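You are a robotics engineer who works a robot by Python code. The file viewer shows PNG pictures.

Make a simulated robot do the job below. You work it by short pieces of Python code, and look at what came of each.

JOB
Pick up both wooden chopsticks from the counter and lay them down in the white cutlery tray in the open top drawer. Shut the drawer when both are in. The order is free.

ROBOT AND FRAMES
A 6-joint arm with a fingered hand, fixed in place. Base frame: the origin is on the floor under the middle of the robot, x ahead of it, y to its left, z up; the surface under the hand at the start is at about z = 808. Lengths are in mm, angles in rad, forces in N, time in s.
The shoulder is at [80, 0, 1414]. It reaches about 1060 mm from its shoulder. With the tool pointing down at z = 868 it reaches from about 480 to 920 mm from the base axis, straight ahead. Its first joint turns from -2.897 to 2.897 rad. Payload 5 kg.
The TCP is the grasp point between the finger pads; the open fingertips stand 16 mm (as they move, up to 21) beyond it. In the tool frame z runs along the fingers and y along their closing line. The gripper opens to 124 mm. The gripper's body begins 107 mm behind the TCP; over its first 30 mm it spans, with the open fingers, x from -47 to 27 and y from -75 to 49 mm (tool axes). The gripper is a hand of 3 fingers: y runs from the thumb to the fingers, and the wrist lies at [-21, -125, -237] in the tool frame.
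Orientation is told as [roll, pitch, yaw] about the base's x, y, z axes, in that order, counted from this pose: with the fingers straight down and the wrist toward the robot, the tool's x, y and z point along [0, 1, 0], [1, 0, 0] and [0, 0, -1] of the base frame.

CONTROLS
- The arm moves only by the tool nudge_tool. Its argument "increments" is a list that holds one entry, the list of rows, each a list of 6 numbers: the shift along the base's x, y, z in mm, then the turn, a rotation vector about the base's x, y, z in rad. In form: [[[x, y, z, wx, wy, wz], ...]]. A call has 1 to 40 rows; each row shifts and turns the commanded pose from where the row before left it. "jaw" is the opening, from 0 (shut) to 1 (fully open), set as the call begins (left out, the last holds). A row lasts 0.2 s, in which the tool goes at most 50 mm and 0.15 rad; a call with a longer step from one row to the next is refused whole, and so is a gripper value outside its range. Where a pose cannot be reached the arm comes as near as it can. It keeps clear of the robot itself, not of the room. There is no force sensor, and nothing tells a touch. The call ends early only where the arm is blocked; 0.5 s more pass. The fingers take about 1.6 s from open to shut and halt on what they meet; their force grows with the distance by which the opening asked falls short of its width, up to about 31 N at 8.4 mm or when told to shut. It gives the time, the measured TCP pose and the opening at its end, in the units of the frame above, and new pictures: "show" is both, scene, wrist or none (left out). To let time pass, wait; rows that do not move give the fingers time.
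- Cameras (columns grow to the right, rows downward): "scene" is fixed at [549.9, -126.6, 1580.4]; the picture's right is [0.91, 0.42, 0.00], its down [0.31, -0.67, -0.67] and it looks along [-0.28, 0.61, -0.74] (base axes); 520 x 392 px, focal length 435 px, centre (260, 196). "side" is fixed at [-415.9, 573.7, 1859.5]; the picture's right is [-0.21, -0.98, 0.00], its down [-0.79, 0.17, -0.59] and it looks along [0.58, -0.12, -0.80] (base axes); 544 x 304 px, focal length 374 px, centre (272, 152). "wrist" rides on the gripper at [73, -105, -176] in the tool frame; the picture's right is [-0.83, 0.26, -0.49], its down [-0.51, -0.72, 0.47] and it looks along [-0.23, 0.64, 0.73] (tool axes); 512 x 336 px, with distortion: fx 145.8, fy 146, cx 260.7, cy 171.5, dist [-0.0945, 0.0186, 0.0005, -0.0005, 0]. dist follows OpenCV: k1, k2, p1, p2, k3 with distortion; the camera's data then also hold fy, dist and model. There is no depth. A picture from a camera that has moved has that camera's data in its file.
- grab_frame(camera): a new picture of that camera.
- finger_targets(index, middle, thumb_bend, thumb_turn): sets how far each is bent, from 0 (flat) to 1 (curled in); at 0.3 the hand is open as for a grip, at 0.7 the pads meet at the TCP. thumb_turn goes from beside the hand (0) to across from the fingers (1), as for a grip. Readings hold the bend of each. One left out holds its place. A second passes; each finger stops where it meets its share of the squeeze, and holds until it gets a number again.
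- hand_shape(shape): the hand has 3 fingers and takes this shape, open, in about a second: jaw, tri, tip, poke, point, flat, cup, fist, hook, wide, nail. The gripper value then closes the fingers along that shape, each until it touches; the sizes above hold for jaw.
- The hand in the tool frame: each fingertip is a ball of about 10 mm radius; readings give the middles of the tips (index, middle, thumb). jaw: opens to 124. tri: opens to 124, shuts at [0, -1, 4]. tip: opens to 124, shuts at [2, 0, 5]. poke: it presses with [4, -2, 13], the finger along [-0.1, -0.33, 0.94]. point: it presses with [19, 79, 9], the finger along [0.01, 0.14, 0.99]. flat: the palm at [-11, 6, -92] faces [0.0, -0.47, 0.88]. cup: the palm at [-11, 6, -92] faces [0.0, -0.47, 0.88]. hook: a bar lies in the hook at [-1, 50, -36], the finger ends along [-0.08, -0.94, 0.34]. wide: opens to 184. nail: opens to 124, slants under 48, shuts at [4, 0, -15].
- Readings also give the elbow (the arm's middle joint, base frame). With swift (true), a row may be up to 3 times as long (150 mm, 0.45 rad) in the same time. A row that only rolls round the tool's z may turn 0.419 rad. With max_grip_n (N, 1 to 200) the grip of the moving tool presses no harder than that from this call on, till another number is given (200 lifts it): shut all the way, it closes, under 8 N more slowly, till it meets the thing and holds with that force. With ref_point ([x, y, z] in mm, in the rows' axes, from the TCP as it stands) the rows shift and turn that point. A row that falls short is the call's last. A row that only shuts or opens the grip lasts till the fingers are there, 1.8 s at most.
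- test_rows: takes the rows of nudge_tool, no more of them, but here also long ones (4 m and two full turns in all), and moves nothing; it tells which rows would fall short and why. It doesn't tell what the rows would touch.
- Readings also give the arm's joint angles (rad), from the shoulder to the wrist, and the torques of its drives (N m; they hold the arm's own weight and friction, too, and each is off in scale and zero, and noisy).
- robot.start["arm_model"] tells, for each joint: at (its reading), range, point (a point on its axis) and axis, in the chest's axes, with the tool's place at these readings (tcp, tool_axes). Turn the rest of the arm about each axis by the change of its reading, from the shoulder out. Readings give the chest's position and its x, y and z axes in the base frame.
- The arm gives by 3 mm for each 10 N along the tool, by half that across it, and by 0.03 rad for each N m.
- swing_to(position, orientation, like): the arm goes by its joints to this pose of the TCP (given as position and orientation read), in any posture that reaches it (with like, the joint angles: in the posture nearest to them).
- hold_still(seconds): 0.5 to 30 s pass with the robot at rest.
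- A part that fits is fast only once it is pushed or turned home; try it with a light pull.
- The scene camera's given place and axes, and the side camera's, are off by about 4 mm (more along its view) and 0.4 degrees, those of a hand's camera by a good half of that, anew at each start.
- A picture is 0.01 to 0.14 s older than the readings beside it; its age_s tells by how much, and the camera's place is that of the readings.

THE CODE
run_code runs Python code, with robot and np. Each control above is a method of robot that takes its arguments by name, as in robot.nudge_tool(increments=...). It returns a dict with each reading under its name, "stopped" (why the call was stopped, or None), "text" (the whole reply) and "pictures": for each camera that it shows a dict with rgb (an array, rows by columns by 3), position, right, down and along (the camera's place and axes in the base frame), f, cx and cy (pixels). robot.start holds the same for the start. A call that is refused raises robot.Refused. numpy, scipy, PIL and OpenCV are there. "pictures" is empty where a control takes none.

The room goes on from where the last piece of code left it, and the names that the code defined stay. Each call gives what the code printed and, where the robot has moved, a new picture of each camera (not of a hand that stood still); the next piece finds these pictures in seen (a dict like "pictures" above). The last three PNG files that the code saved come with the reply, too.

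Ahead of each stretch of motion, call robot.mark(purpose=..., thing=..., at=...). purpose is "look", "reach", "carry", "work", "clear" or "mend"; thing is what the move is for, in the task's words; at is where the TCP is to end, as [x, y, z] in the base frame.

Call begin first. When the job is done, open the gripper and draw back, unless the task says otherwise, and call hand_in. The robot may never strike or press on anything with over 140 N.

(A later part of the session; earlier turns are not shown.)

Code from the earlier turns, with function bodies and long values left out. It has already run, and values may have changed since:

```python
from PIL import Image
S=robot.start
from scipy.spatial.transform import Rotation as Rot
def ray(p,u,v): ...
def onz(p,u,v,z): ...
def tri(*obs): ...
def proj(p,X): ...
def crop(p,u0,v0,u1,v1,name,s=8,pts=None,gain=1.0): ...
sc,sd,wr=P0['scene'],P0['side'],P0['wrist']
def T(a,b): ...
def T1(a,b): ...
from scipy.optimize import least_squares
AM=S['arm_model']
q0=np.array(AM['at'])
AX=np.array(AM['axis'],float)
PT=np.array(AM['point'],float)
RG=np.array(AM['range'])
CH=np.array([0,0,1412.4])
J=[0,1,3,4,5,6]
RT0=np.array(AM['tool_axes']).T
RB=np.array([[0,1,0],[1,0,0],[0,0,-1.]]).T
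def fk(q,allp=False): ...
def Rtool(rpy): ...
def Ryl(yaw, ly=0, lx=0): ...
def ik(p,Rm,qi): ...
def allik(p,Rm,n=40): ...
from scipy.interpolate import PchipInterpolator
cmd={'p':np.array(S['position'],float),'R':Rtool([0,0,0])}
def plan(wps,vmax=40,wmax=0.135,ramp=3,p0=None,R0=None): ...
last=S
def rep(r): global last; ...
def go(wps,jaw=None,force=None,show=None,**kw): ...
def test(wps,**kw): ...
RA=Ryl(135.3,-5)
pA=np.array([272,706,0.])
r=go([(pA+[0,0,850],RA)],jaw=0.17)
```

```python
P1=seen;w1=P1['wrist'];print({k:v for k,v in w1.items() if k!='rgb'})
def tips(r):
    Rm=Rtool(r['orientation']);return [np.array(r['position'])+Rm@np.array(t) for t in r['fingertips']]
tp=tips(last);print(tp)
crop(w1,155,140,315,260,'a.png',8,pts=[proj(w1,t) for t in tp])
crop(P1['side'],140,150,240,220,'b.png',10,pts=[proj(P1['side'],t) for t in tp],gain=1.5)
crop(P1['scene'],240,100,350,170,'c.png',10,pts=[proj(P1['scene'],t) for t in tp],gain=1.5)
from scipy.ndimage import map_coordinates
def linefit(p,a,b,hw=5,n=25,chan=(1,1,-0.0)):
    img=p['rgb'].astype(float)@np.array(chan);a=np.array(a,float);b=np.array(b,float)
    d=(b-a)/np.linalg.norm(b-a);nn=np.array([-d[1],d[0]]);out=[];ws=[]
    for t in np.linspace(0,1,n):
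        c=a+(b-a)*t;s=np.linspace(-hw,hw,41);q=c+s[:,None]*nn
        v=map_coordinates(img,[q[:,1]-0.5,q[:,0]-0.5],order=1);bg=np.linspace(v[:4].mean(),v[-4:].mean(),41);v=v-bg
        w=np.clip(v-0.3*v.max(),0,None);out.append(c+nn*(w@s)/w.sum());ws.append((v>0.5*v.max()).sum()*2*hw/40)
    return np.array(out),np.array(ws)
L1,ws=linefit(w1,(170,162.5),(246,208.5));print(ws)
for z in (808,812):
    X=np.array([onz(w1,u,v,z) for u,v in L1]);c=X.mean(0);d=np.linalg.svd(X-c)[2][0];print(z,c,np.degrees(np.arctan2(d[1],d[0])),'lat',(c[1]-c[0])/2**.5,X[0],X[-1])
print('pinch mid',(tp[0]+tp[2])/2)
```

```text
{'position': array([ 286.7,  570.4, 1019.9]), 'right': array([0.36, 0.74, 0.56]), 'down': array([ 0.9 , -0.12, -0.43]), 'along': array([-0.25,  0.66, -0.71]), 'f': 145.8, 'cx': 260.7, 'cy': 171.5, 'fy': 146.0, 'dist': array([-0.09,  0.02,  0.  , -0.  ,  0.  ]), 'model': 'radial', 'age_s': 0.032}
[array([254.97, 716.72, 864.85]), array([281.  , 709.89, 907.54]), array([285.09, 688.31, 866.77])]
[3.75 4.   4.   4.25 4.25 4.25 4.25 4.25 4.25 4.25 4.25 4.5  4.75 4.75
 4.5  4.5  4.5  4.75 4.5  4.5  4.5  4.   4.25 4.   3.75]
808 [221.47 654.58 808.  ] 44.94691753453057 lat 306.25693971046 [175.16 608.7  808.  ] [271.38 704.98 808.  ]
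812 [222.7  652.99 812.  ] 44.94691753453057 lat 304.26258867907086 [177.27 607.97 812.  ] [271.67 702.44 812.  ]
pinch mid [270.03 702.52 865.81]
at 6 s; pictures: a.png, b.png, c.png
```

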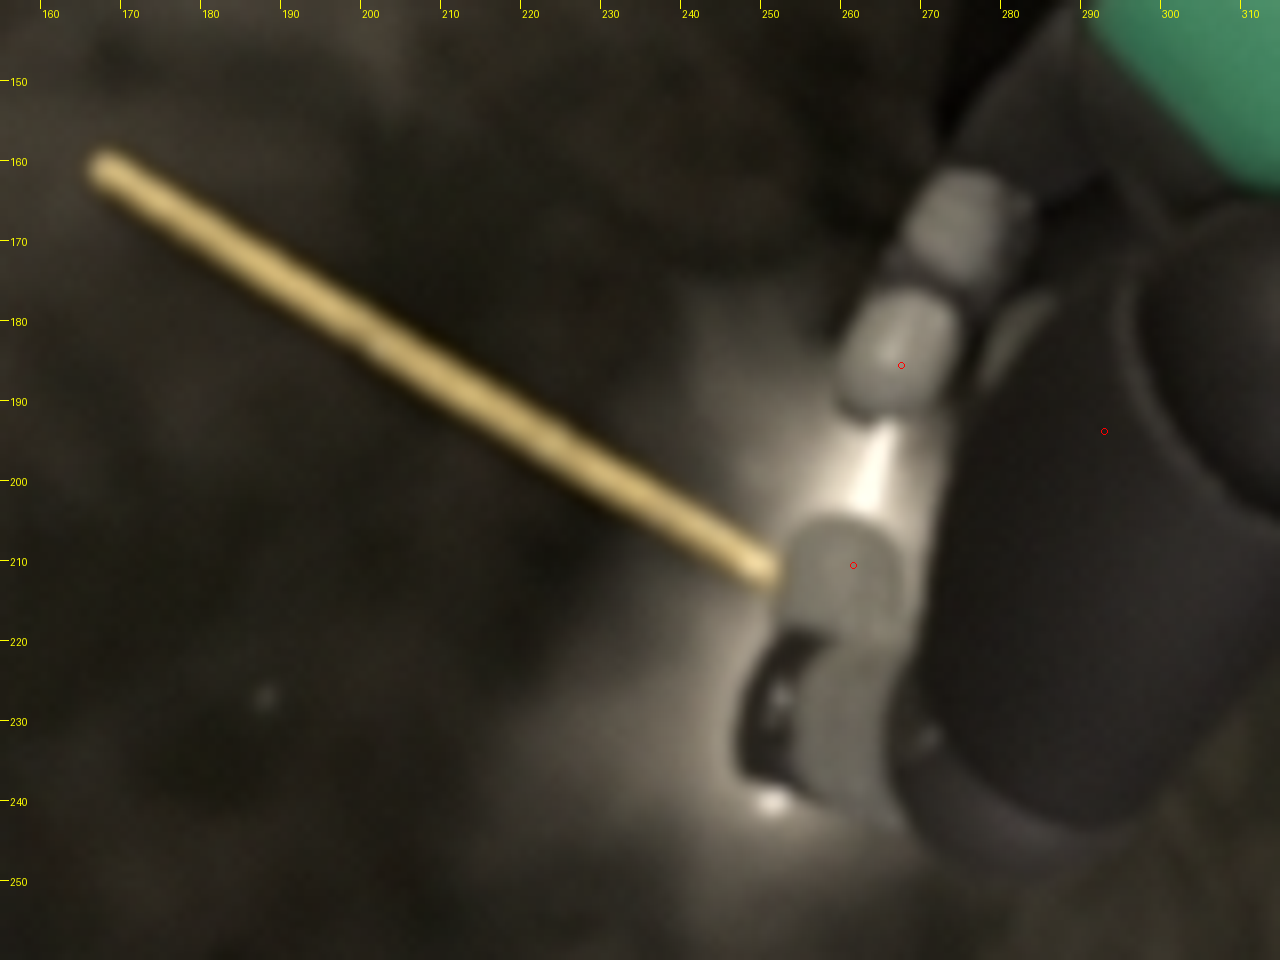

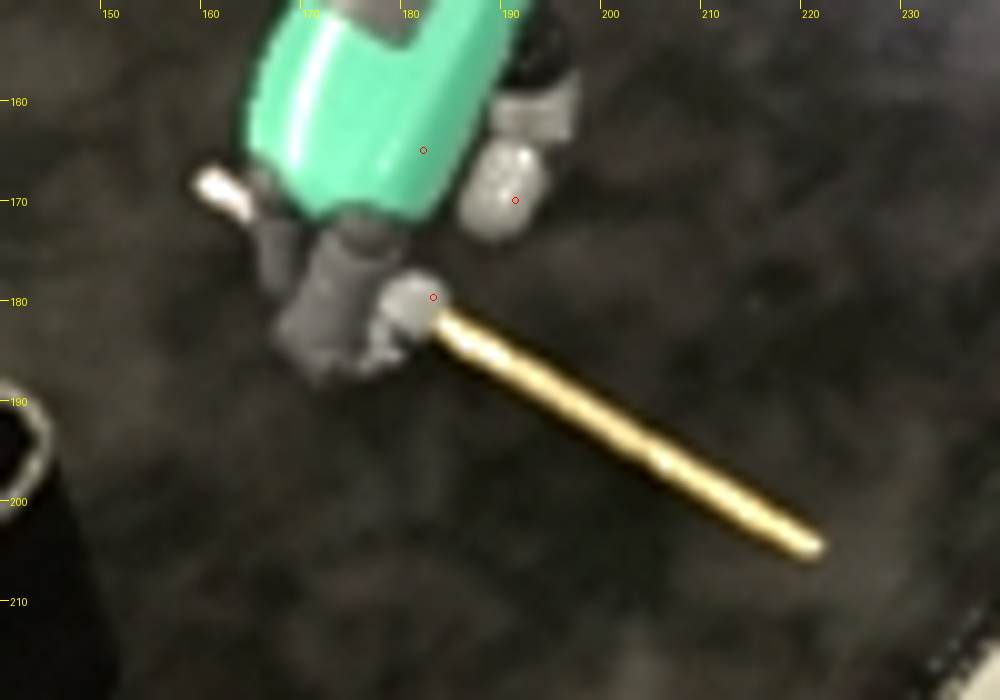

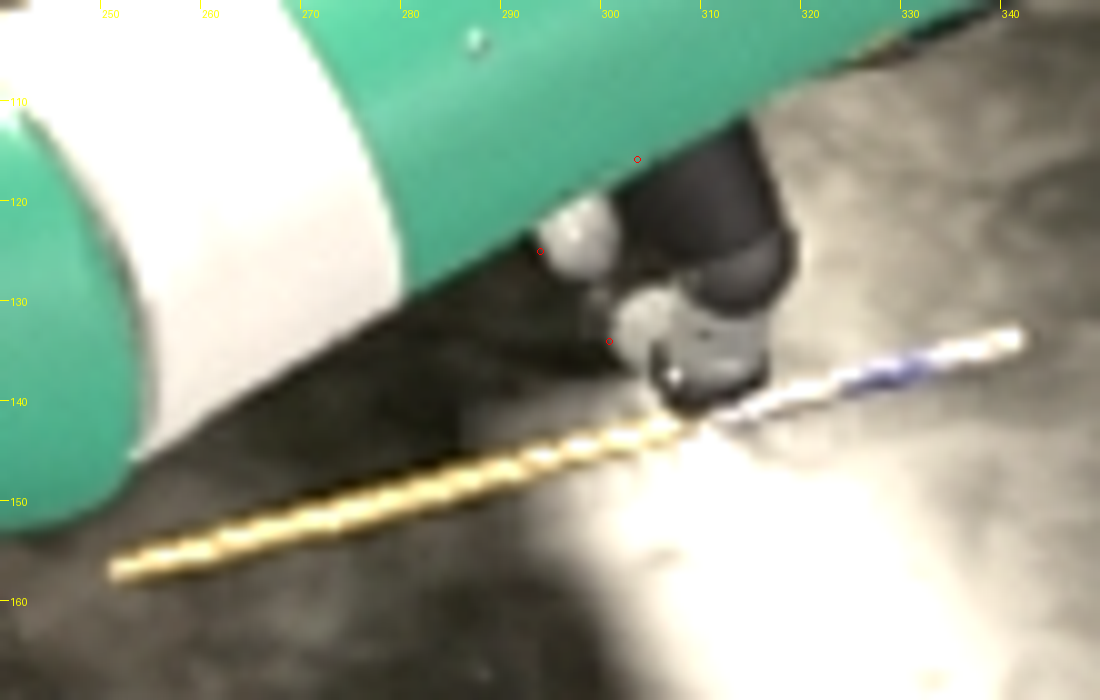

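```python
def corr(p,Xs,uvs):
    sh=np.mean([np.array(uv)-proj(p,X) for X,uv in zip(Xs,uvs)],0);return sh
shw=corr(w1,[tp[0],tp[2]],[(266.3,186.5),(259.8,211.6)])
shs=corr(sd,[tp[0],tp[2]],[(181.4,180.2),(189.3,170.3)])
shc=corr(sc,[tp[0],tp[2]],[(297.6,123.6),(305.0,132.8)])
print(shw,shs,shc)
def C(p,uv):
    sh=shw if 'dist' in p else (shs if p['f']<400 else shc)
    return (p,uv[0]-sh[0],uv[1]-sh[1])
Lc,_=linefit(sc,(253,156.5),(284,148.3),hw=4);Ls,_=linefit(P1['side'],(187,183.5),(220,203.8),hw=4)
for nm,p,L in [('w',w1,L1),('scene',sc,Lc),('side',sd,Ls)]:
    for z in (808,811.5):
        X=np.array([onz(*C(p,uv),z) for uv in L]);c=X.mean(0);d=np.linalg.svd(X-c)[2][0];print(nm,z,c,np.degrees(np.arctan2(d[1],d[0])),'lat',(c[1]-c[0])/2**.5)
print('tip',tri(C(w1,(167,160.5)),C(sc,(251.2,157)),C(sd,(222,205))))
print('butt',tri(C(sc,(342,133.6)),C(sd,(159.7,167.7))))
print('B tip',tri(C(sc,(374.2,243.5)),C(sd,(246,115.3))),'butt',tri(C(sc,(419,364.3)),C(sd,(293.3,82))))
rim=[tri(C(sc,a),C(sd,b)) for a,b in [((214,196),(244,248)),((248,203.5),(235.5,222.5)),((210.5,293),(312,197)),((172,284),(323,221))]]
for r_ in rim: print(r_)
print(np.mean([r_[0] for r_ in rim],0))
```

```text
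[-1.63  0.86] [-2.09  0.33] [ 3.78 -1.43]
w 808 [220.59 657.52 808.  ] 45.09436196254586 lat 308.9541814804328
w 811.5 [221.68 656.08 811.5 ] 45.09436196254587 lat 307.1645733784868
scene 808 [207.03 640.61 808.  ] 45.319794260532476 lat 306.58933145519933
scene 811.5 [208.58 637.13 811.5 ] 45.31979426053249 lat 303.0324765338532
side 808 [225.77 658.86 808.  ] -135.01000302777632 lat 306.2418298332599
side 811.5 [223.63 658.58 811.5 ] -135.0100030277763 lat 307.55166211371767
tip (array([172.5 , 605.85, 809.22]), [1.3, 0.9, 1.2])
butt (array([357.29, 792.79, 809.75]), [0.1, 0.1])
B tip (array([533.2 , 467.82, 811.79]), [2.9, 2.9]) butt (array([674.33, 248.78, 809.74]), [2.8, 2.8])
(array([ 77.27, 557.45, 661.92]), [1.1, 1.1])
(array([176.4 , 571.93, 661.84]), [0.0, 0.0])
(array([219.65, 283.24, 663.1 ]), [1.2, 1.2])
(array([121.41, 269.16, 656.07]), [0.2, 0.2])
[148.68 420.45 660.73]
at 6 s; pictures: none, as the robot has not moved
```

```python
pA=np.array([271.1,706.9,0.])
r=go([(pA+[0,0,812],RA),(pA+[0,0,801.5],RA)],vmax=[18,5],ramp=1)
```

```text
6 rows
stopped None t 7.0 pos [270.9, 707.8, 804.2] err [-0.2  0.9  2.7] rot err deg [-0.05  0.21 -0.02] w 21.0
 tips [[4.5, 20.3, -15.3], [-12.4, -3.1, -56.7], [3.5, -21.1, -17.1]] bend [0.72, 0.93, 0.5, 1.0] 
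 q [-1.145, 0.819, 0.0, 0.538, 0.646, -1.122, -1.463] tau [0.39, 27.11, 1.26, 11.32, 1.18, 0.45, 0.13]
at 7 s; pictures: scene, wrist, side
```

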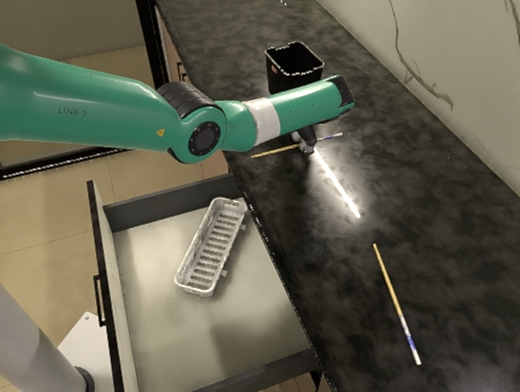

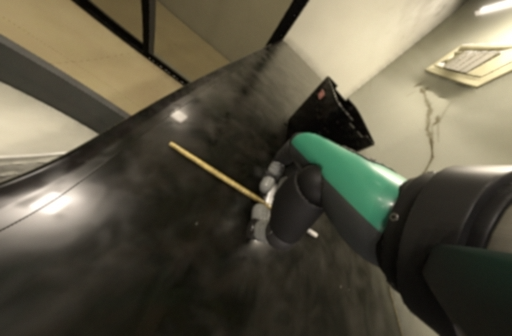

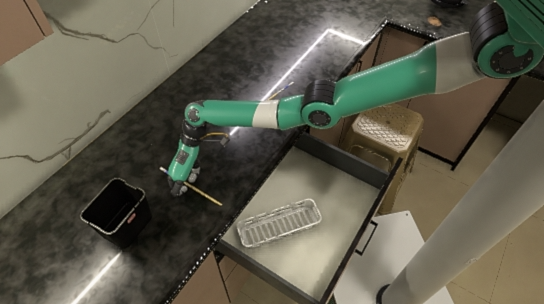

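```python
r=robot.grab_frame(camera='wrist');print(r['text'])
w2=r['pictures']['wrist'];tp=tips(last);print(tp)
crop(w2,220,150,325,255,'a.png',10,pts=[proj(w2,t)+shw for t in tp],gain=1.3)
crop(seen['side'],150,160,230,215,'b.png',12,pts=[proj(sd,t)+shs for t in tp],gain=1.5)
crop(seen['scene'],275,120,350,170,'c.png',12,pts=[proj(sc,t)+shc for t in tp],gain=1.5)
```

```text
taken
[array([252.44, 717.97, 819.11]), array([278.53, 710.94, 861.73]), array([282.45, 689.43, 820.9 ])]
at 7 s; pictures: a.png, b.png, c.png
```

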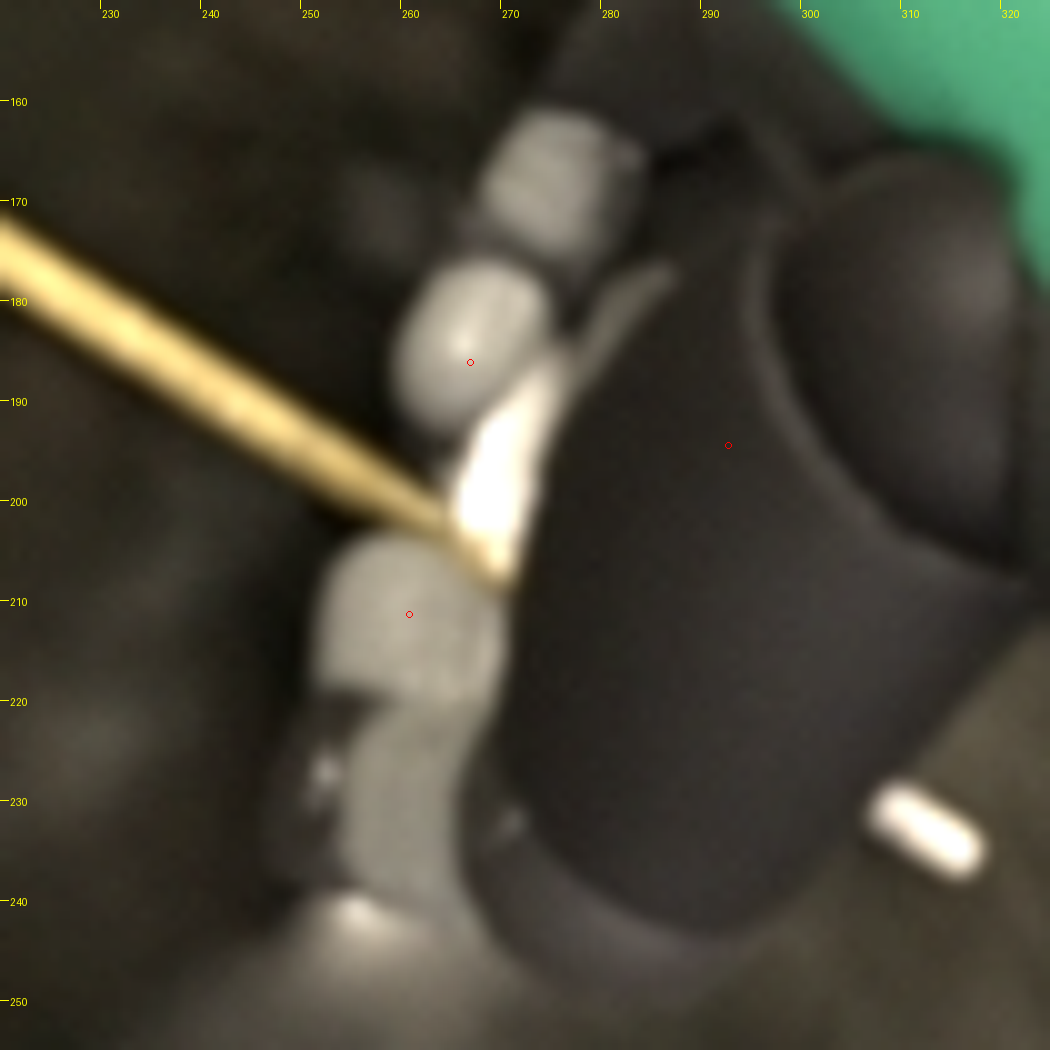

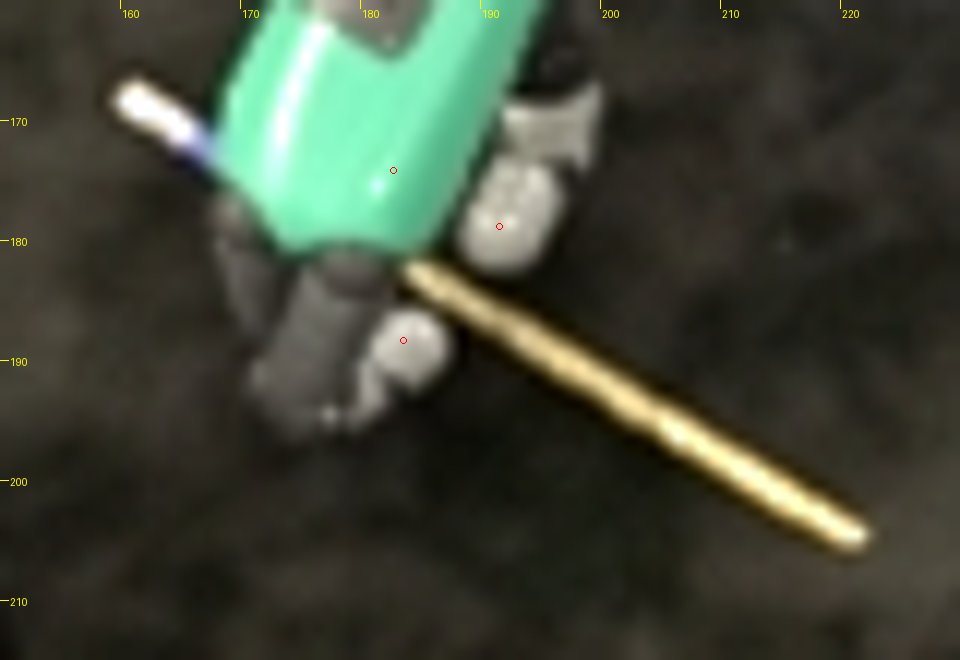

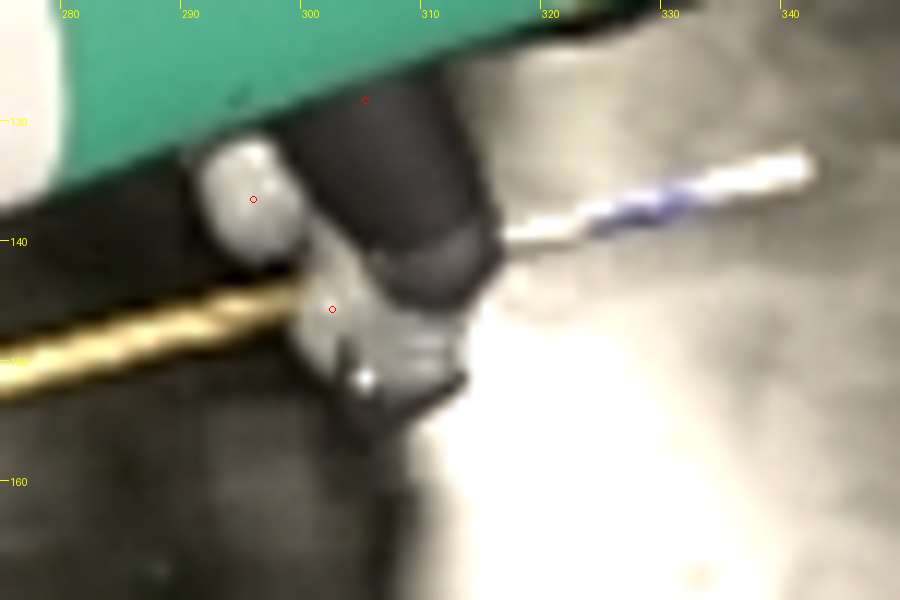

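```python
r=go([(pA+[0,0,799.5],RA)],vmax=5,ramp=0)
```

```text
1 rows
stopped None t 7.3 pos [271.0, 707.9, 804.1] err [-0.1  1.   4.6] rot err deg [-0.05  0.21 -0.02] w 21.6
 tips [[4.5, 20.3, -15.3], [-12.4, -3.1, -56.7], [2.6, -22.3, -16.8]] bend [0.72, 0.93, 0.5, 1.0] 
 q [-1.145, 0.819, 0.0, 0.536, 0.648, -1.121, -1.464] tau [0.8, 25.71, 1.11, 9.68, 0.68, 0.49, 0.12]
at 7 s; pictures: scene, wrist, side
```

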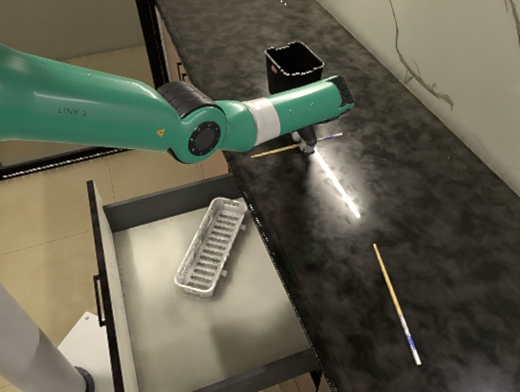

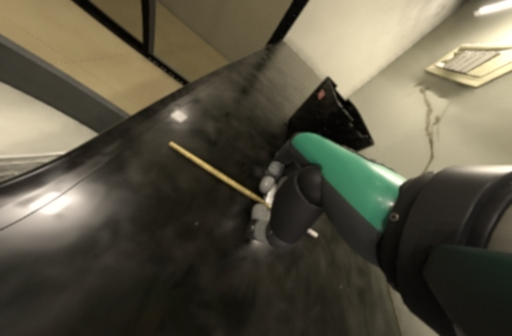

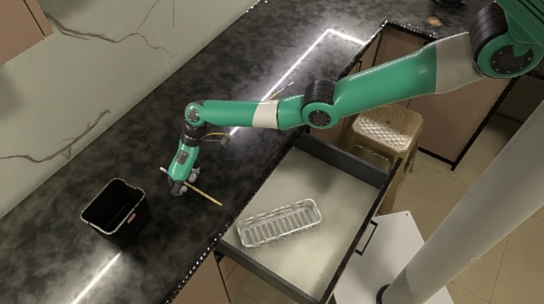

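```python
def rows_(rows,**a):
    r=robot.nudge_tool(increments=[[list(map(float,x)) for x in rows]],**a)
    for x in rows:
        cmd['p']=cmd['p']+np.array(x[:3]);cmd['R']=Rot.from_rotvec(x[3:]).as_matrix()@cmd['R']
    rep(r);return r
Z=[0]*6
r=rows_([[0,0,2,0,0,0],Z,Z,Z,Z],jaw=0,max_grip_n=5,show='wrist')
w2=r['pictures']['wrist'];tp=tips(last)
crop(w2,220,150,325,255,'a.png',10,pts=[proj(w2,t)+shw for t in tp],gain=1.3)
```

```text
stopped None t 8.8 pos [271.6, 707.4, 804.3] err [0.5 0.5 2.8] rot err deg [-0.17  0.25 -0.02] w 0.7
 tips [[6.2, 9.3, -14.6], [-12.8, -3.9, -57.7], [3.1, -13.1, -15.7]] bend [0.75, 0.94, 0.51, 1.0] 
 q [-1.145, 0.817, 0.0, 0.545, 0.644, -1.126, -1.461] tau [0.59, 27.22, 1.2, 10.94, 1.3, 0.29, 0.21]
at 9 s; pictures: scene, wrist, side, a.png
```

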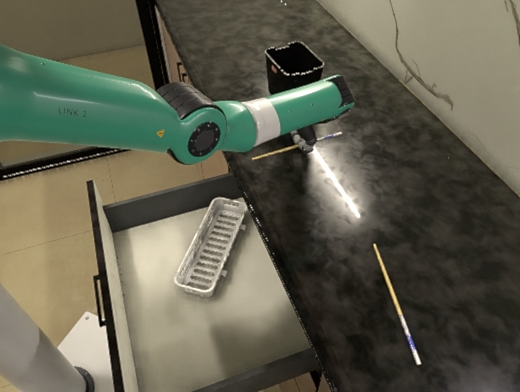

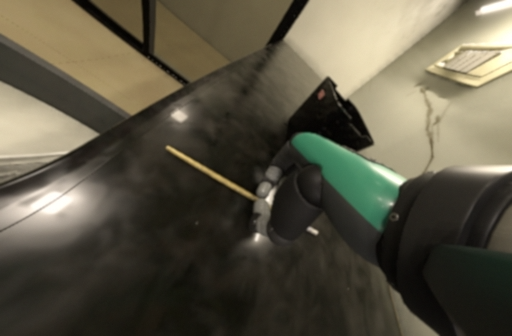

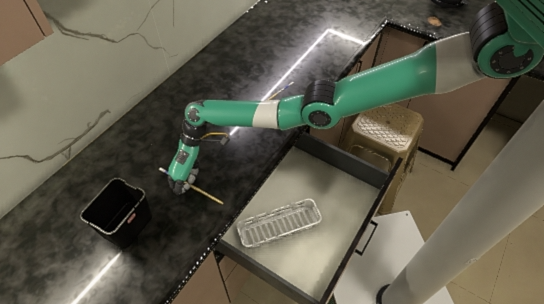

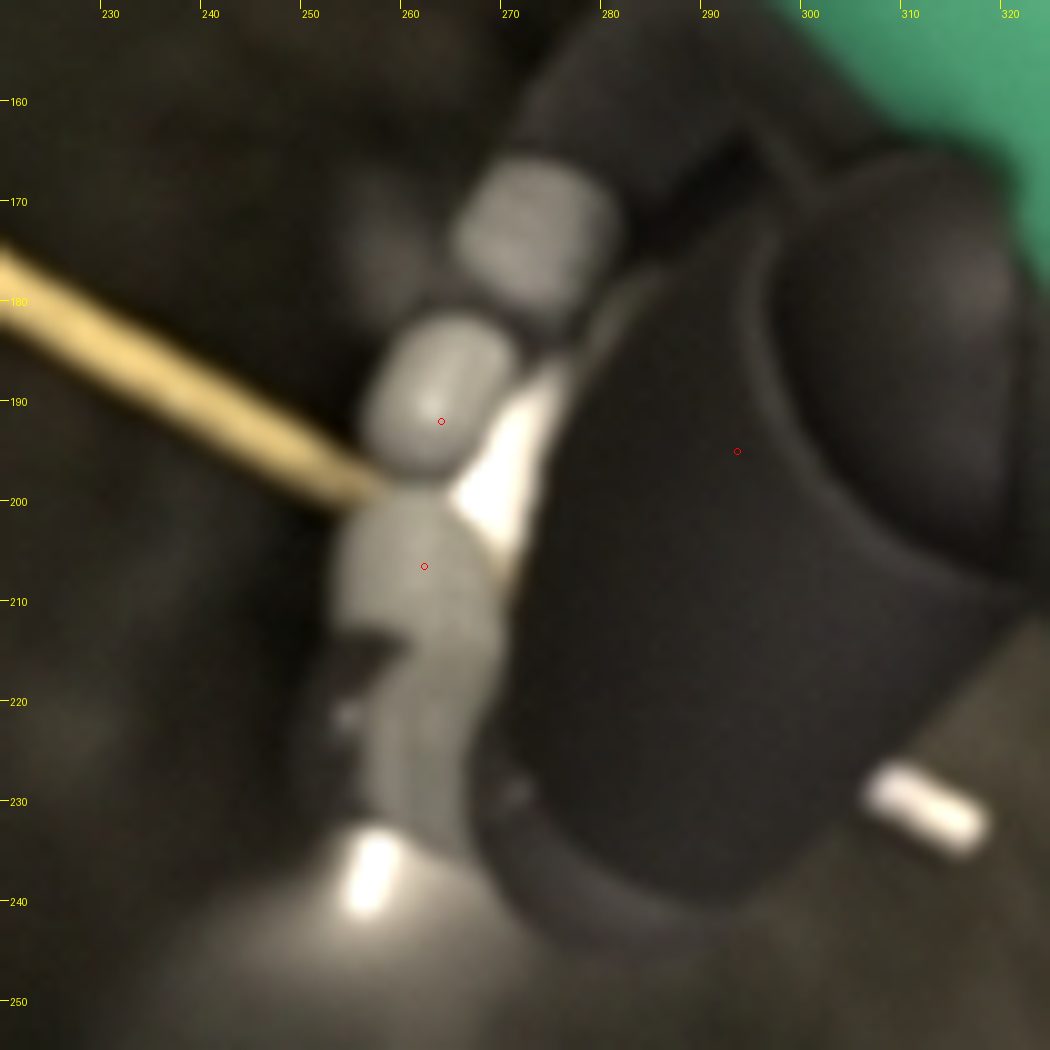

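```python
robot.mark(purpose='carry',thing='first wooden chopstick',at=[150,425,640])
r=rows_([[0,0,8,0,0,0]]*6,show='wrist')
w2=r['pictures']['wrist'];tp=tips(last)
crop(w2,155,130,325,255,'a.png',7,pts=[proj(w2,t)+shw for t in tp],gain=1.3)
```

```text
stopped None t 10.5 pos [272.2, 707.0, 850.7] err [1.1 0.1 1.2] rot err deg [-0.09  0.17 -0.02] w 0.0
 tips [[8.0, 8.6, -14.0], [-12.8, -4.4, -68.8], [3.1, -13.1, -15.7]] bend [0.75, 0.99, 0.51, 1.0] 
 q [-1.145, 0.759, 0.0, 0.78, 0.602, -1.271, -1.347] tau [-0.4, 28.29, 0.85, 12.06, 1.67, 0.65, 0.15]
at 10 s; pictures: scene, wrist, side, a.png
```

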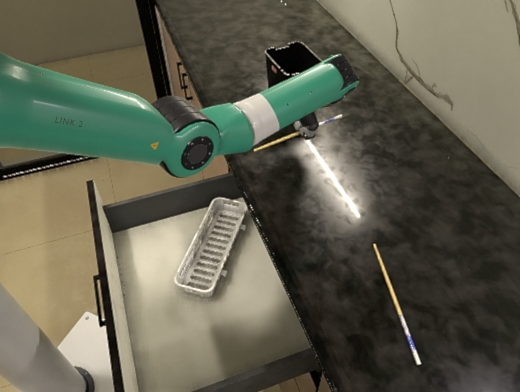

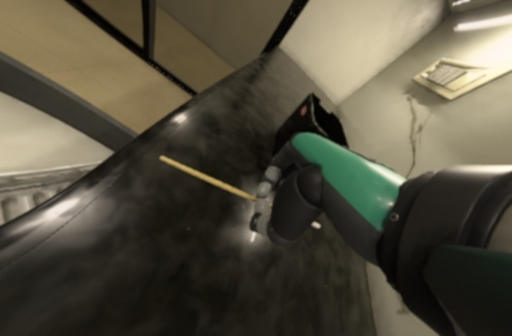

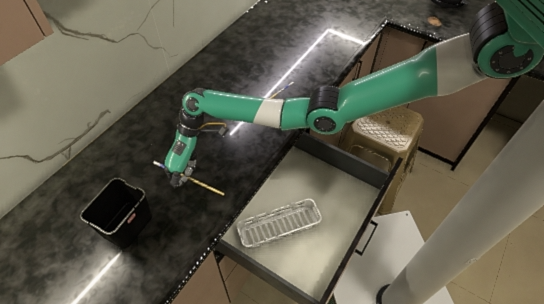

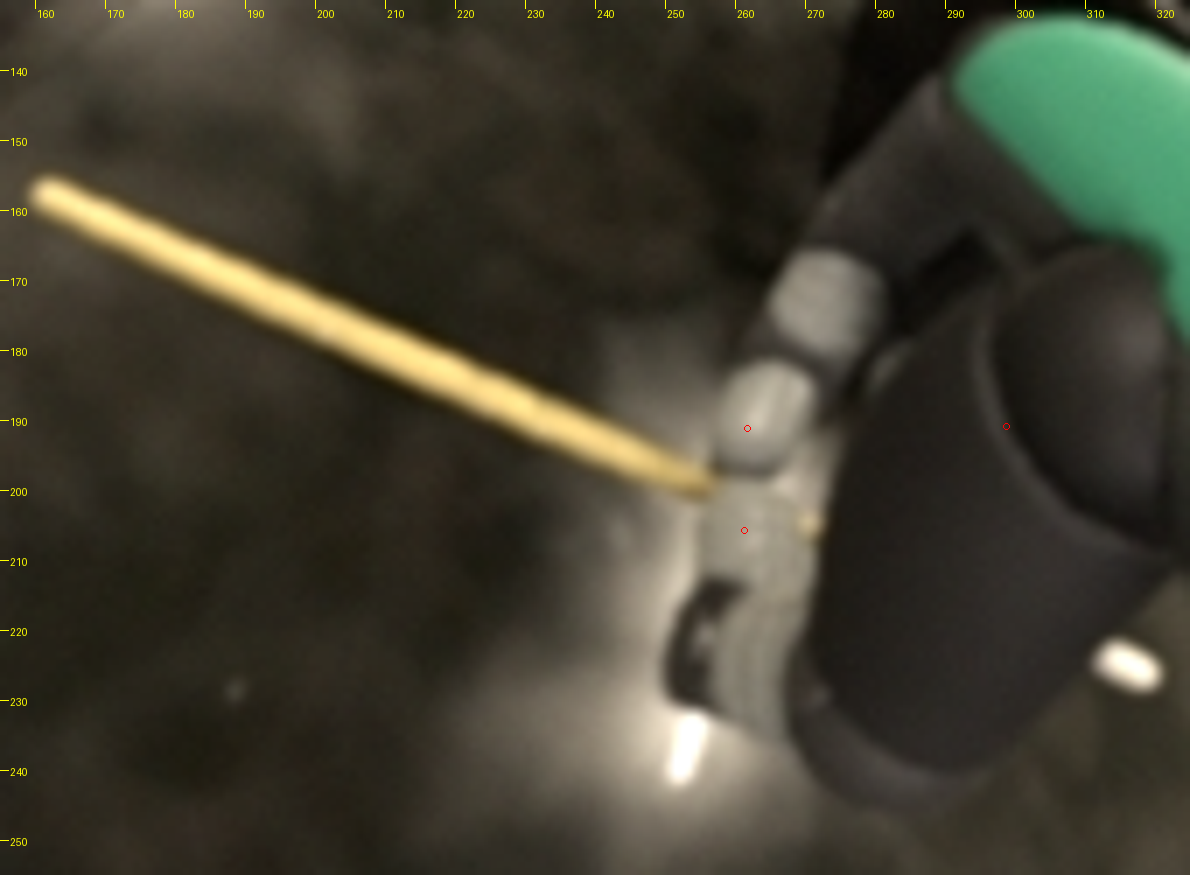

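```python
P3=seen
def endpt(p,a,b,**k):
    """refine end a of a stick running a->b"""
    a=np.array(a,float);b=np.array(b,float);d=(b-a)/np.linalg.norm(b-a)
    L,_=linefit(p,a+2*d,b,**k);c=L.mean(0);dd=np.linalg.svd(L-c)[2][0];dd*=np.sign(dd@d)
    a0=c+dd*((a-c)@dd);s=np.linspace(-5,5,101);q=a0+s[:,None]*dd
    img=p['rgb'].astype(float)@np.array([1,1,0.]);v=map_coordinates(img,[q[:,1]-.5,q[:,0]-.5],order=1)
    th=(v[:10].mean()+v[-20:].mean())/2;i=np.argmax(v>th);return q[i]
crop(P3['side'],145,150,235,205,'b.png',12,gain=1.3)
crop(P3['scene'],245,105,350,160,'c.png',12,gain=1.3)
et=[endpt(P3['wrist'],(160,157),(185,168)),endpt(P3['scene'],(253,151),(275,142),hw=3),endpt(P3['side'],(223.5,194),(205,185),hw=4)]
print(et)
tipA=tri(C(P3['wrist'],et[0]+[1.2,.5]),C(sc,et[1]+[.5,-.2]),C(sd,et[2]+[-.5,-.2]));print(tipA)
```

```text
[array([160.36, 156.93]), array([253.78, 150.52]), array([224.03, 194.52])]
(array([187.66, 595.27, 846.68]), [1.3, 0.4, 1.3])
at 10 s; pictures: b.png, c.png
```

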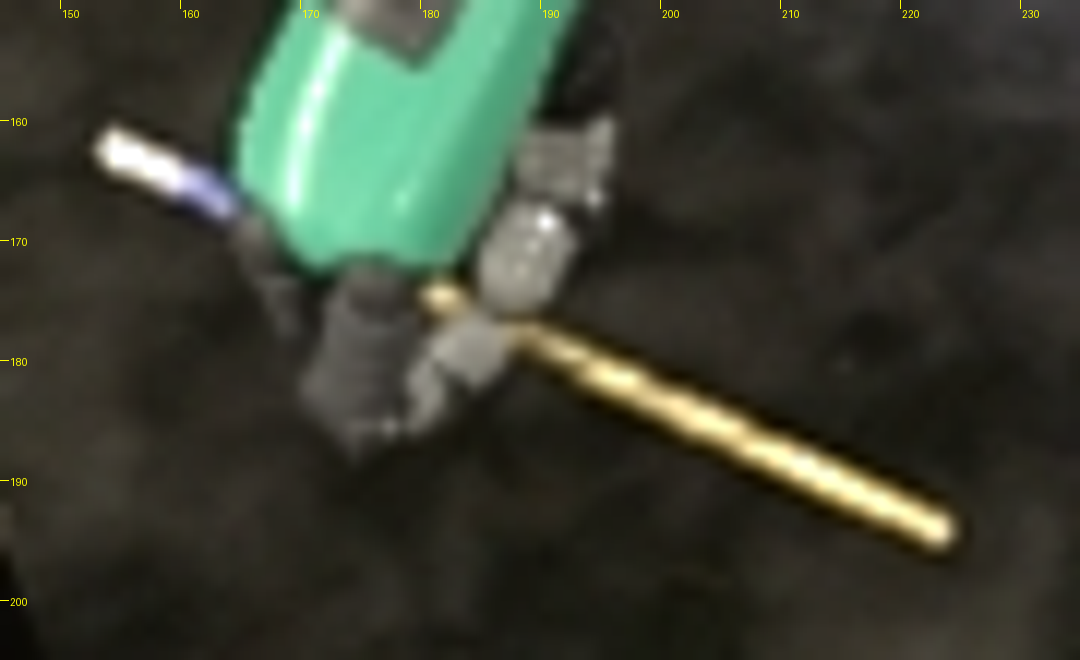

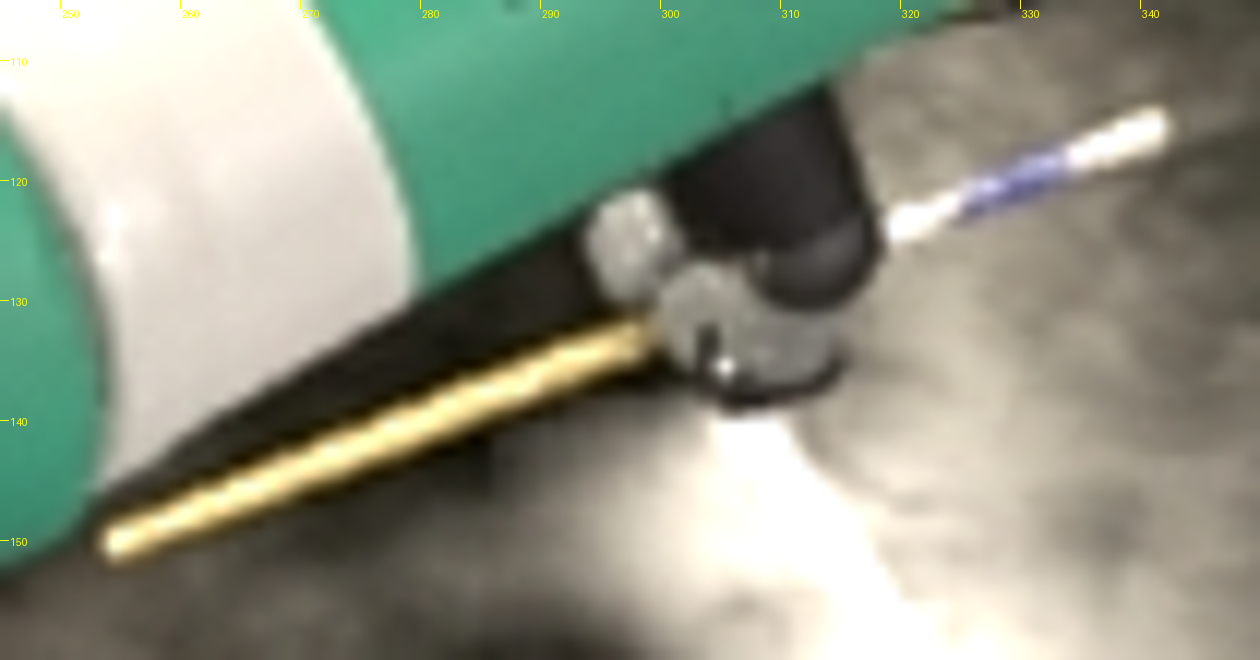

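```python
buttA=tri(C(sc,(342,115.3)),C(sd,(153.5,162)),C(P3['wrist'],(320,226)));print(buttA)
def intool(X,r=None):
    r=r or last;return Rtool(r['orientation']).T@(X-np.array(r['position']))
tA,bA=intool(tipA[0]),intool(buttA[0]);print(tA,bA,np.linalg.norm(tA-bA))
d=(tA-bA)/np.linalg.norm(tA-bA);print(d,np.degrees(np.arcsin(d[1:])))
from PIL import ImageDraw
def SH(p): return shw if 'dist' in p else (shs if p['f']<400 else shc)
def rrect(c,yaw,L,W,r,z,n=6):
    a=np.radians(yaw);e1=np.array([np.cos(a),np.sin(a)]);e2=np.array([-e1[1],e1[0]]);out=[]
    for k,(s1,s2) in enumerate([(1,1),(-1,1),(-1,-1),(1,-1)]):
        for t in np.linspace(0,np.pi/2,n)+k*np.pi/2:
            q=np.array(c)+e1*(s1*(L/2-r)+r*np.cos(t))+e2*(s2*(W/2-r)+r*np.sin(t));out.append([*q,z])
    out.append(out[0]);o=np.array(out)
    return np.vstack([np.linspace(o[i],o[i+1],6) for i in range(len(o)-1)])
def overlay(p,box,name,polys,s=8,gain=1.0):
    crop(p,*box,name,s,gain=gain);im=Image.open(name);dr=ImageDraw.Draw(im)
    for poly,col in polys:
        uv=[(proj(p,X)+SH(p)-box[:2])*s for X in poly];dr.line([tuple(x) for x in uv],fill=col,width=1)
    im.save(name)
tc=(148.7,420.5);ty=98.4
pol=[(rrect(tc,ty,293,100,18,661),'red'),(rrect(tc,ty,275,80,14,619),'cyan')]
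overlay(sc,(160,185,265,310),'a.png',pol,9);overlay(sd,(225,185,335,260),'b.png',pol,10)
```

```text
(array([346.59, 801.41, 862.61]), [0.6, 1.3, 1.1])
[138.72 -18.56  -7.66] [-120.01   13.59   -1.84] 260.7806694116497
[ 0.99 -0.12 -0.02] [-7.08 -1.28]
at 10 s; pictures: a.png, b.png
```

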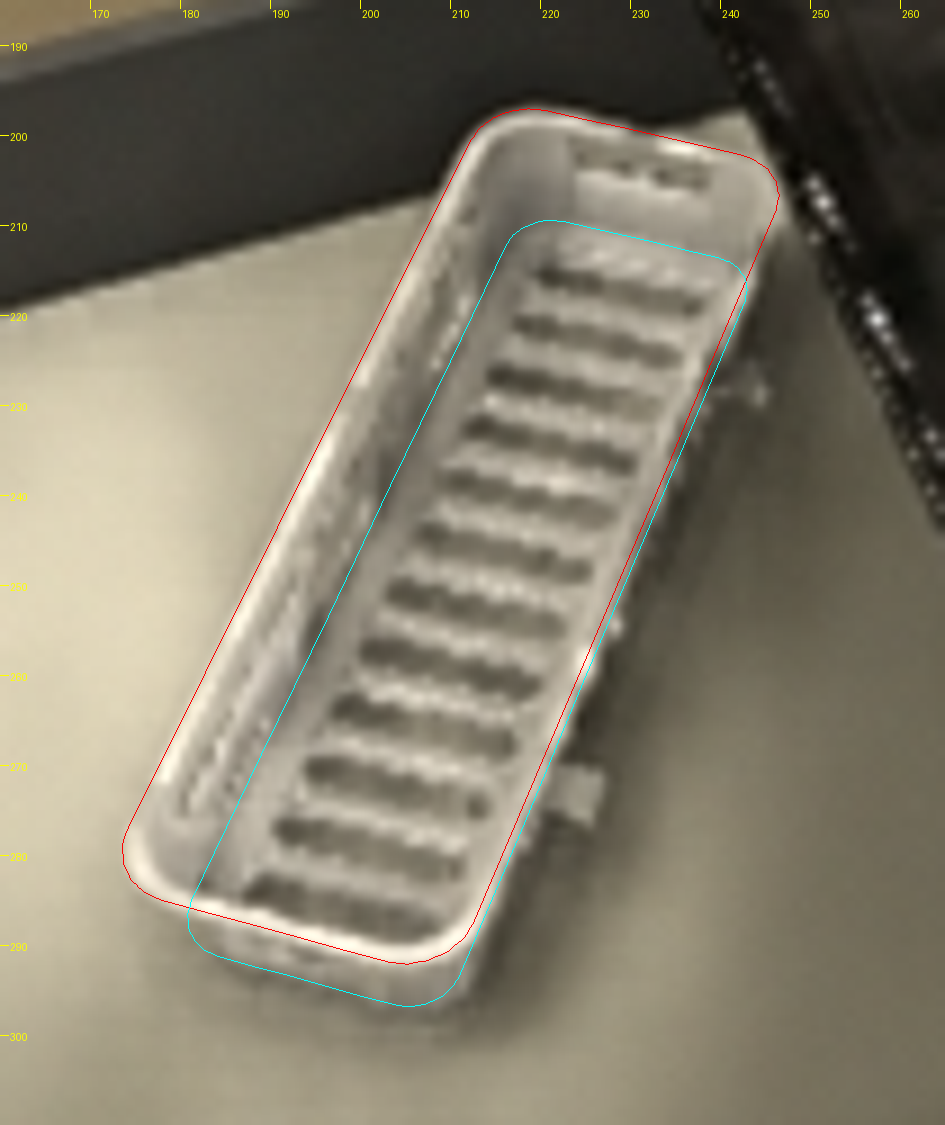

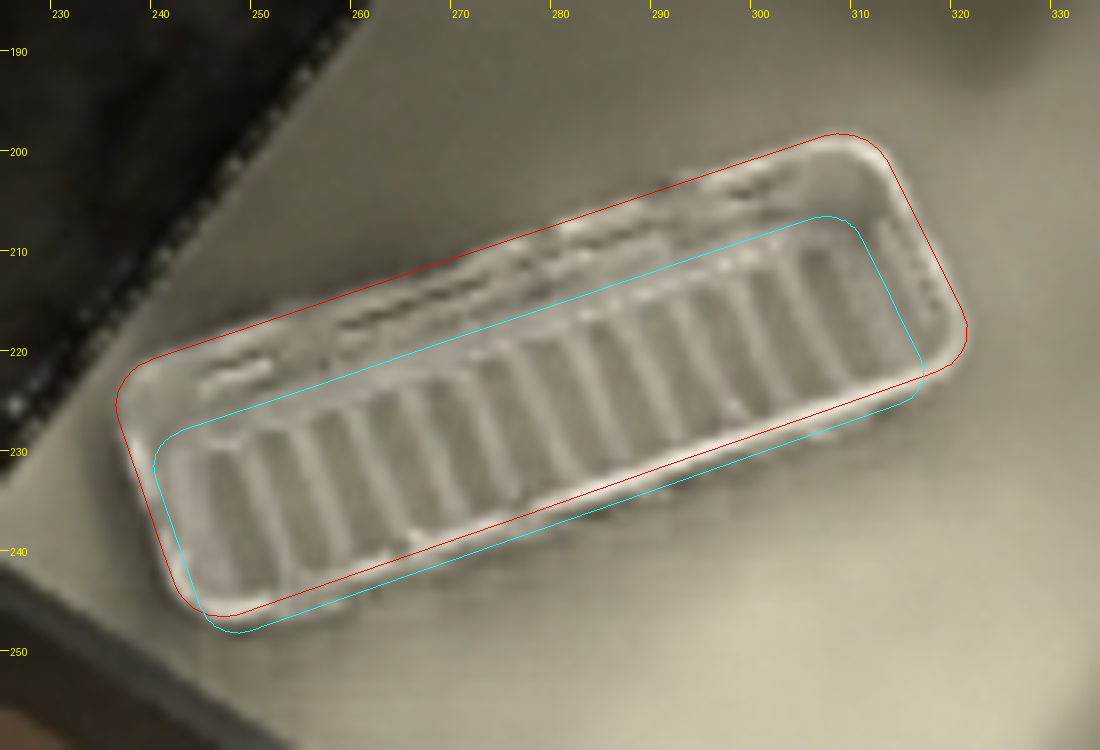

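```python
for q in [(565,215),(690,490),(820,790),(1000,1170)]: X=onz(*C(sc,(q[0]/3,q[1]/3)),807);print('edge sc',X,X[0]+X[1])
for q in [(500,912),(650,725),(800,535)]: X=onz(*C(sd,(q[0]/3,q[1]/3)),807);print('edge sd',X,X[0]+X[1])
def place_pose(t,b,center,az,R_guess):
    """tool pose that puts the stick (tool coords t,b) level, along azimuth az, centred at center"""
    d=(t-b)/np.linalg.norm(t-b);want=np.array([np.cos(np.radians(az)),np.sin(np.radians(az)),0]);have=R_guess@d
    ax=np.cross(have,want);ang=np.arcsin(np.linalg.norm(ax));Rm=Rot.from_rotvec(ax/np.linalg.norm(ax)*ang).as_matrix()@R_guess
    return np.array(center)-Rm@((t+b)/2),Rm
pH,RH=place_pose(tA,bA,(*tc,700),ty,Ryl(2));print(pH,np.degrees(Rot.from_matrix(RH@RB.T).as_euler('xyz')))
e1=np.array([np.cos(np.radians(ty)),np.sin(np.radians(ty)),0]);e2=np.array([e1[1],-e1[0],0])
wps=[((250,630,875),Ryl(105,-3)),((180,450,860),Ryl(25)),(pH-35*e1+[0,0,95],RH),(pH,RH)]
rows,PP,RR=plan(wps,vmax=30,wmax=0.12)
for p,Rm in zip(PP,RR):
    a,b=p+Rm@tA,p+Rm@bA;print(p,' tip s,z',round(a[0]+a[1]),round(a[2]),' butt',round(b[0]+b[1]),round(b[2]))
print(robot.test_rows(increments=[rows])['text'])
```

```text
edge sc [-185.26  880.6   807.  ] 695.3394540184415
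edge sc [133.62 563.6  807.  ] 697.2217275448503
edge sc [356.89 335.77 807.  ] 692.6627809624222
edge sc [553.28 147.1  807.  ] 700.3820426649369
edge sd [-94.55 790.29 807.  ] 695.7398362813665
edge sd [ 54.47 636.51 807.  ] 690.9840304100189
edge sd [242.25 445.92 807.  ] 688.1762581967114
[151.41 411.1  695.47] [-1.27 -0.15  1.32]
[271.1 706.9 849.5]  tip s,z 782 845  butt 1147 862
[269.99 702.44 851.44]  tip s,z 775 847  butt 1142 864
[267.76 693.53 855.42]  tip s,z 763 852  butt 1131 867
[264.34 680.25 861.32]  tip s,z 747 858  butt 1114 872
[259.65 662.77 868.33]  tip s,z 727 867  butt 1090 878
[254.77 645.63 873.27]  tip s,z 710 873  butt 1063 882
[249.67 628.95 875.  ]  tip s,z 696 875  butt 1034 883
[244.35 612.96 874.9 ]  tip s,z 685 876  butt 1004 883
[238.86 597.64 874.62]  tip s,z 677 876  butt 971 882
[233.21 582.82 874.15]  tip s,z 672 876  butt 938 881
[227.41 568.33 873.47]  tip s,z 669 876  butt 902 880
[221.48 554.   872.56]  tip s,z 668 876  butt 865 878
[215.44 539.64 871.42]  tip s,z 668 875  butt 827 876
[209.3  525.08 870.04]  tip s,z 669 875  butt 787 874
[203.08 510.15 868.39]  tip s,z 670 874  butt 747 872
[196.78 494.66 866.47]  tip s,z 672 872  butt 705 870
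[190.43 478.46 864.26]  tip s,z 673 871  butt 662 867
[184.05 461.35 861.75]  tip s,z 673 869  butt 618 864
[177.46 442.3  857.79]  tip s,z 671 865  butt 573 860
[169.53 415.58 842.36]  tip s,z 658 849  butt 519 845
[161.89 389.73 818.51]  tip s,z 646 824  butt 467 822
[156.83 376.63 793.07]  tip s,z 648 798  butt 432 798
[154.46 377.96 768.47]  tip s,z 649 773  butt 429 773
[152.62 384.79 741.08]  tip s,z 654 746  butt 434 746
[151.73 395.08 718.89]  tip s,z 663 723  butt 444 723
[151.45 405.05 703.4 ]  tip s,z 673 708  butt 453 708
[151.41 411.1  695.47]  tip s,z 679 700  butt 459 700
every row is in reach
fingertips at the last pose, as now bent (base frame): [[161.0, 418.0, 710.0], [148.0, 399.0, 765.0], [139.0, 414.0, 712.0]]
at 10 s; pictures: scene, wrist, side
```

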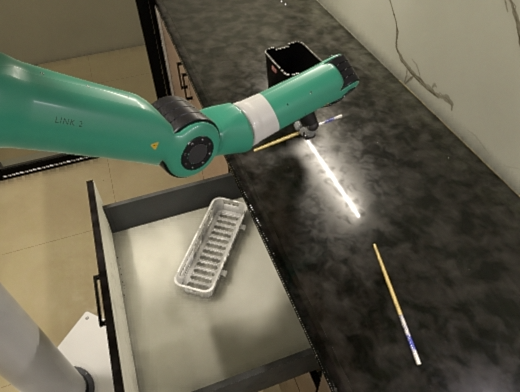

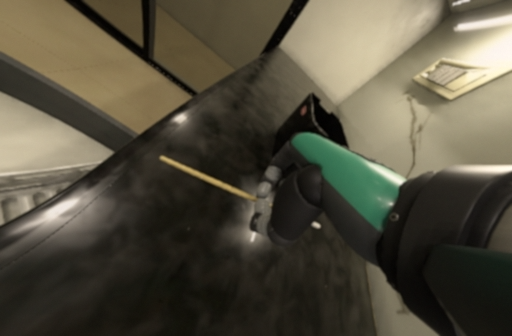

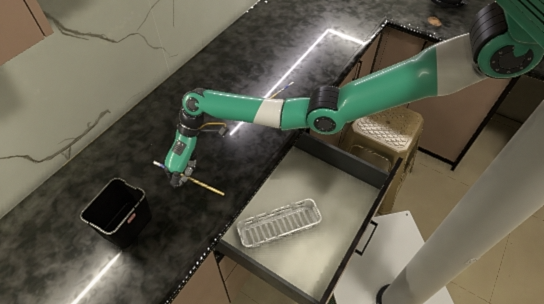

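```python
r=go(wps,vmax=30,wmax=0.12)
```

```text
26 rows
stopped None t 16.1 pos [152.2, 409.8, 697.9] err [ 0.79 -1.3   2.43] rot err deg [-0.5   0.02  0.06] w 0.0
 tips [[8.0, 8.6, -14.0], [-13.2, -3.4, -69.6], [3.0, -11.9, -15.9]] bend [0.75, 0.99, 0.52, 1.0] 
 q [-1.703, -0.019, 0.0, 1.525, -0.642, -1.607, 1.679] tau [-0.44, 9.87, 1.39, 12.3, -1.12, 0.21, 0.29]
at 16 s; pictures: scene, wrist, side
```

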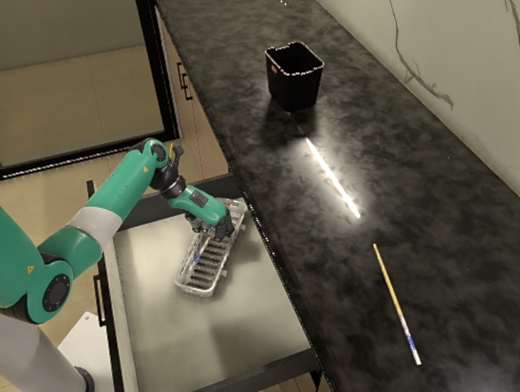

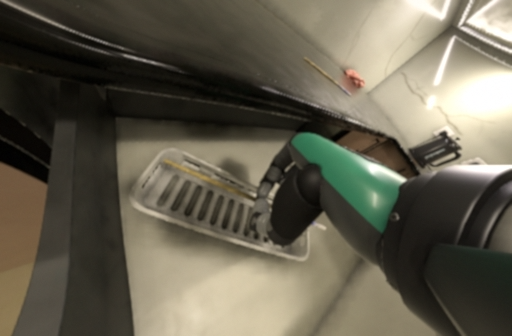

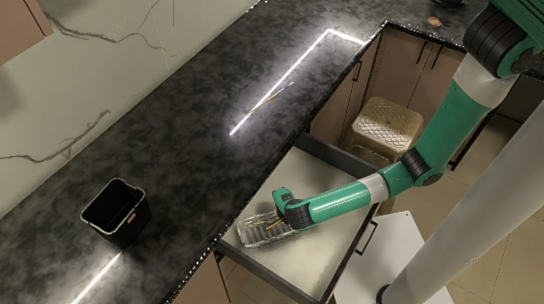

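```python
P4=seen;w4=P4['wrist']
def inbase(x,r=None):
    r=r or last;return np.array(r['position'])+Rtool(r['orientation'])@x
st=np.linspace(inbase(tA),inbase(bA),10);print(st[0],st[-1])
pol=[(rrect(tc,ty,293,100,18,661),'red'),(rrect(tc,ty,275,80,14,619),'cyan'),(st,'lime')]
overlay(w4,(120,135,340,275),'a.png',pol,7,gain=1.2)
overlay(P4['scene'],(160,185,265,310),'b.png',pol[2:],9);overlay(P4['side'],(225,175,335,260),'c.png',pol[2:],10)
```

```text
[130.3  548.21 701.22] [168.66 290.27 703.48]
at 16 s; pictures: a.png, b.png, c.png
```

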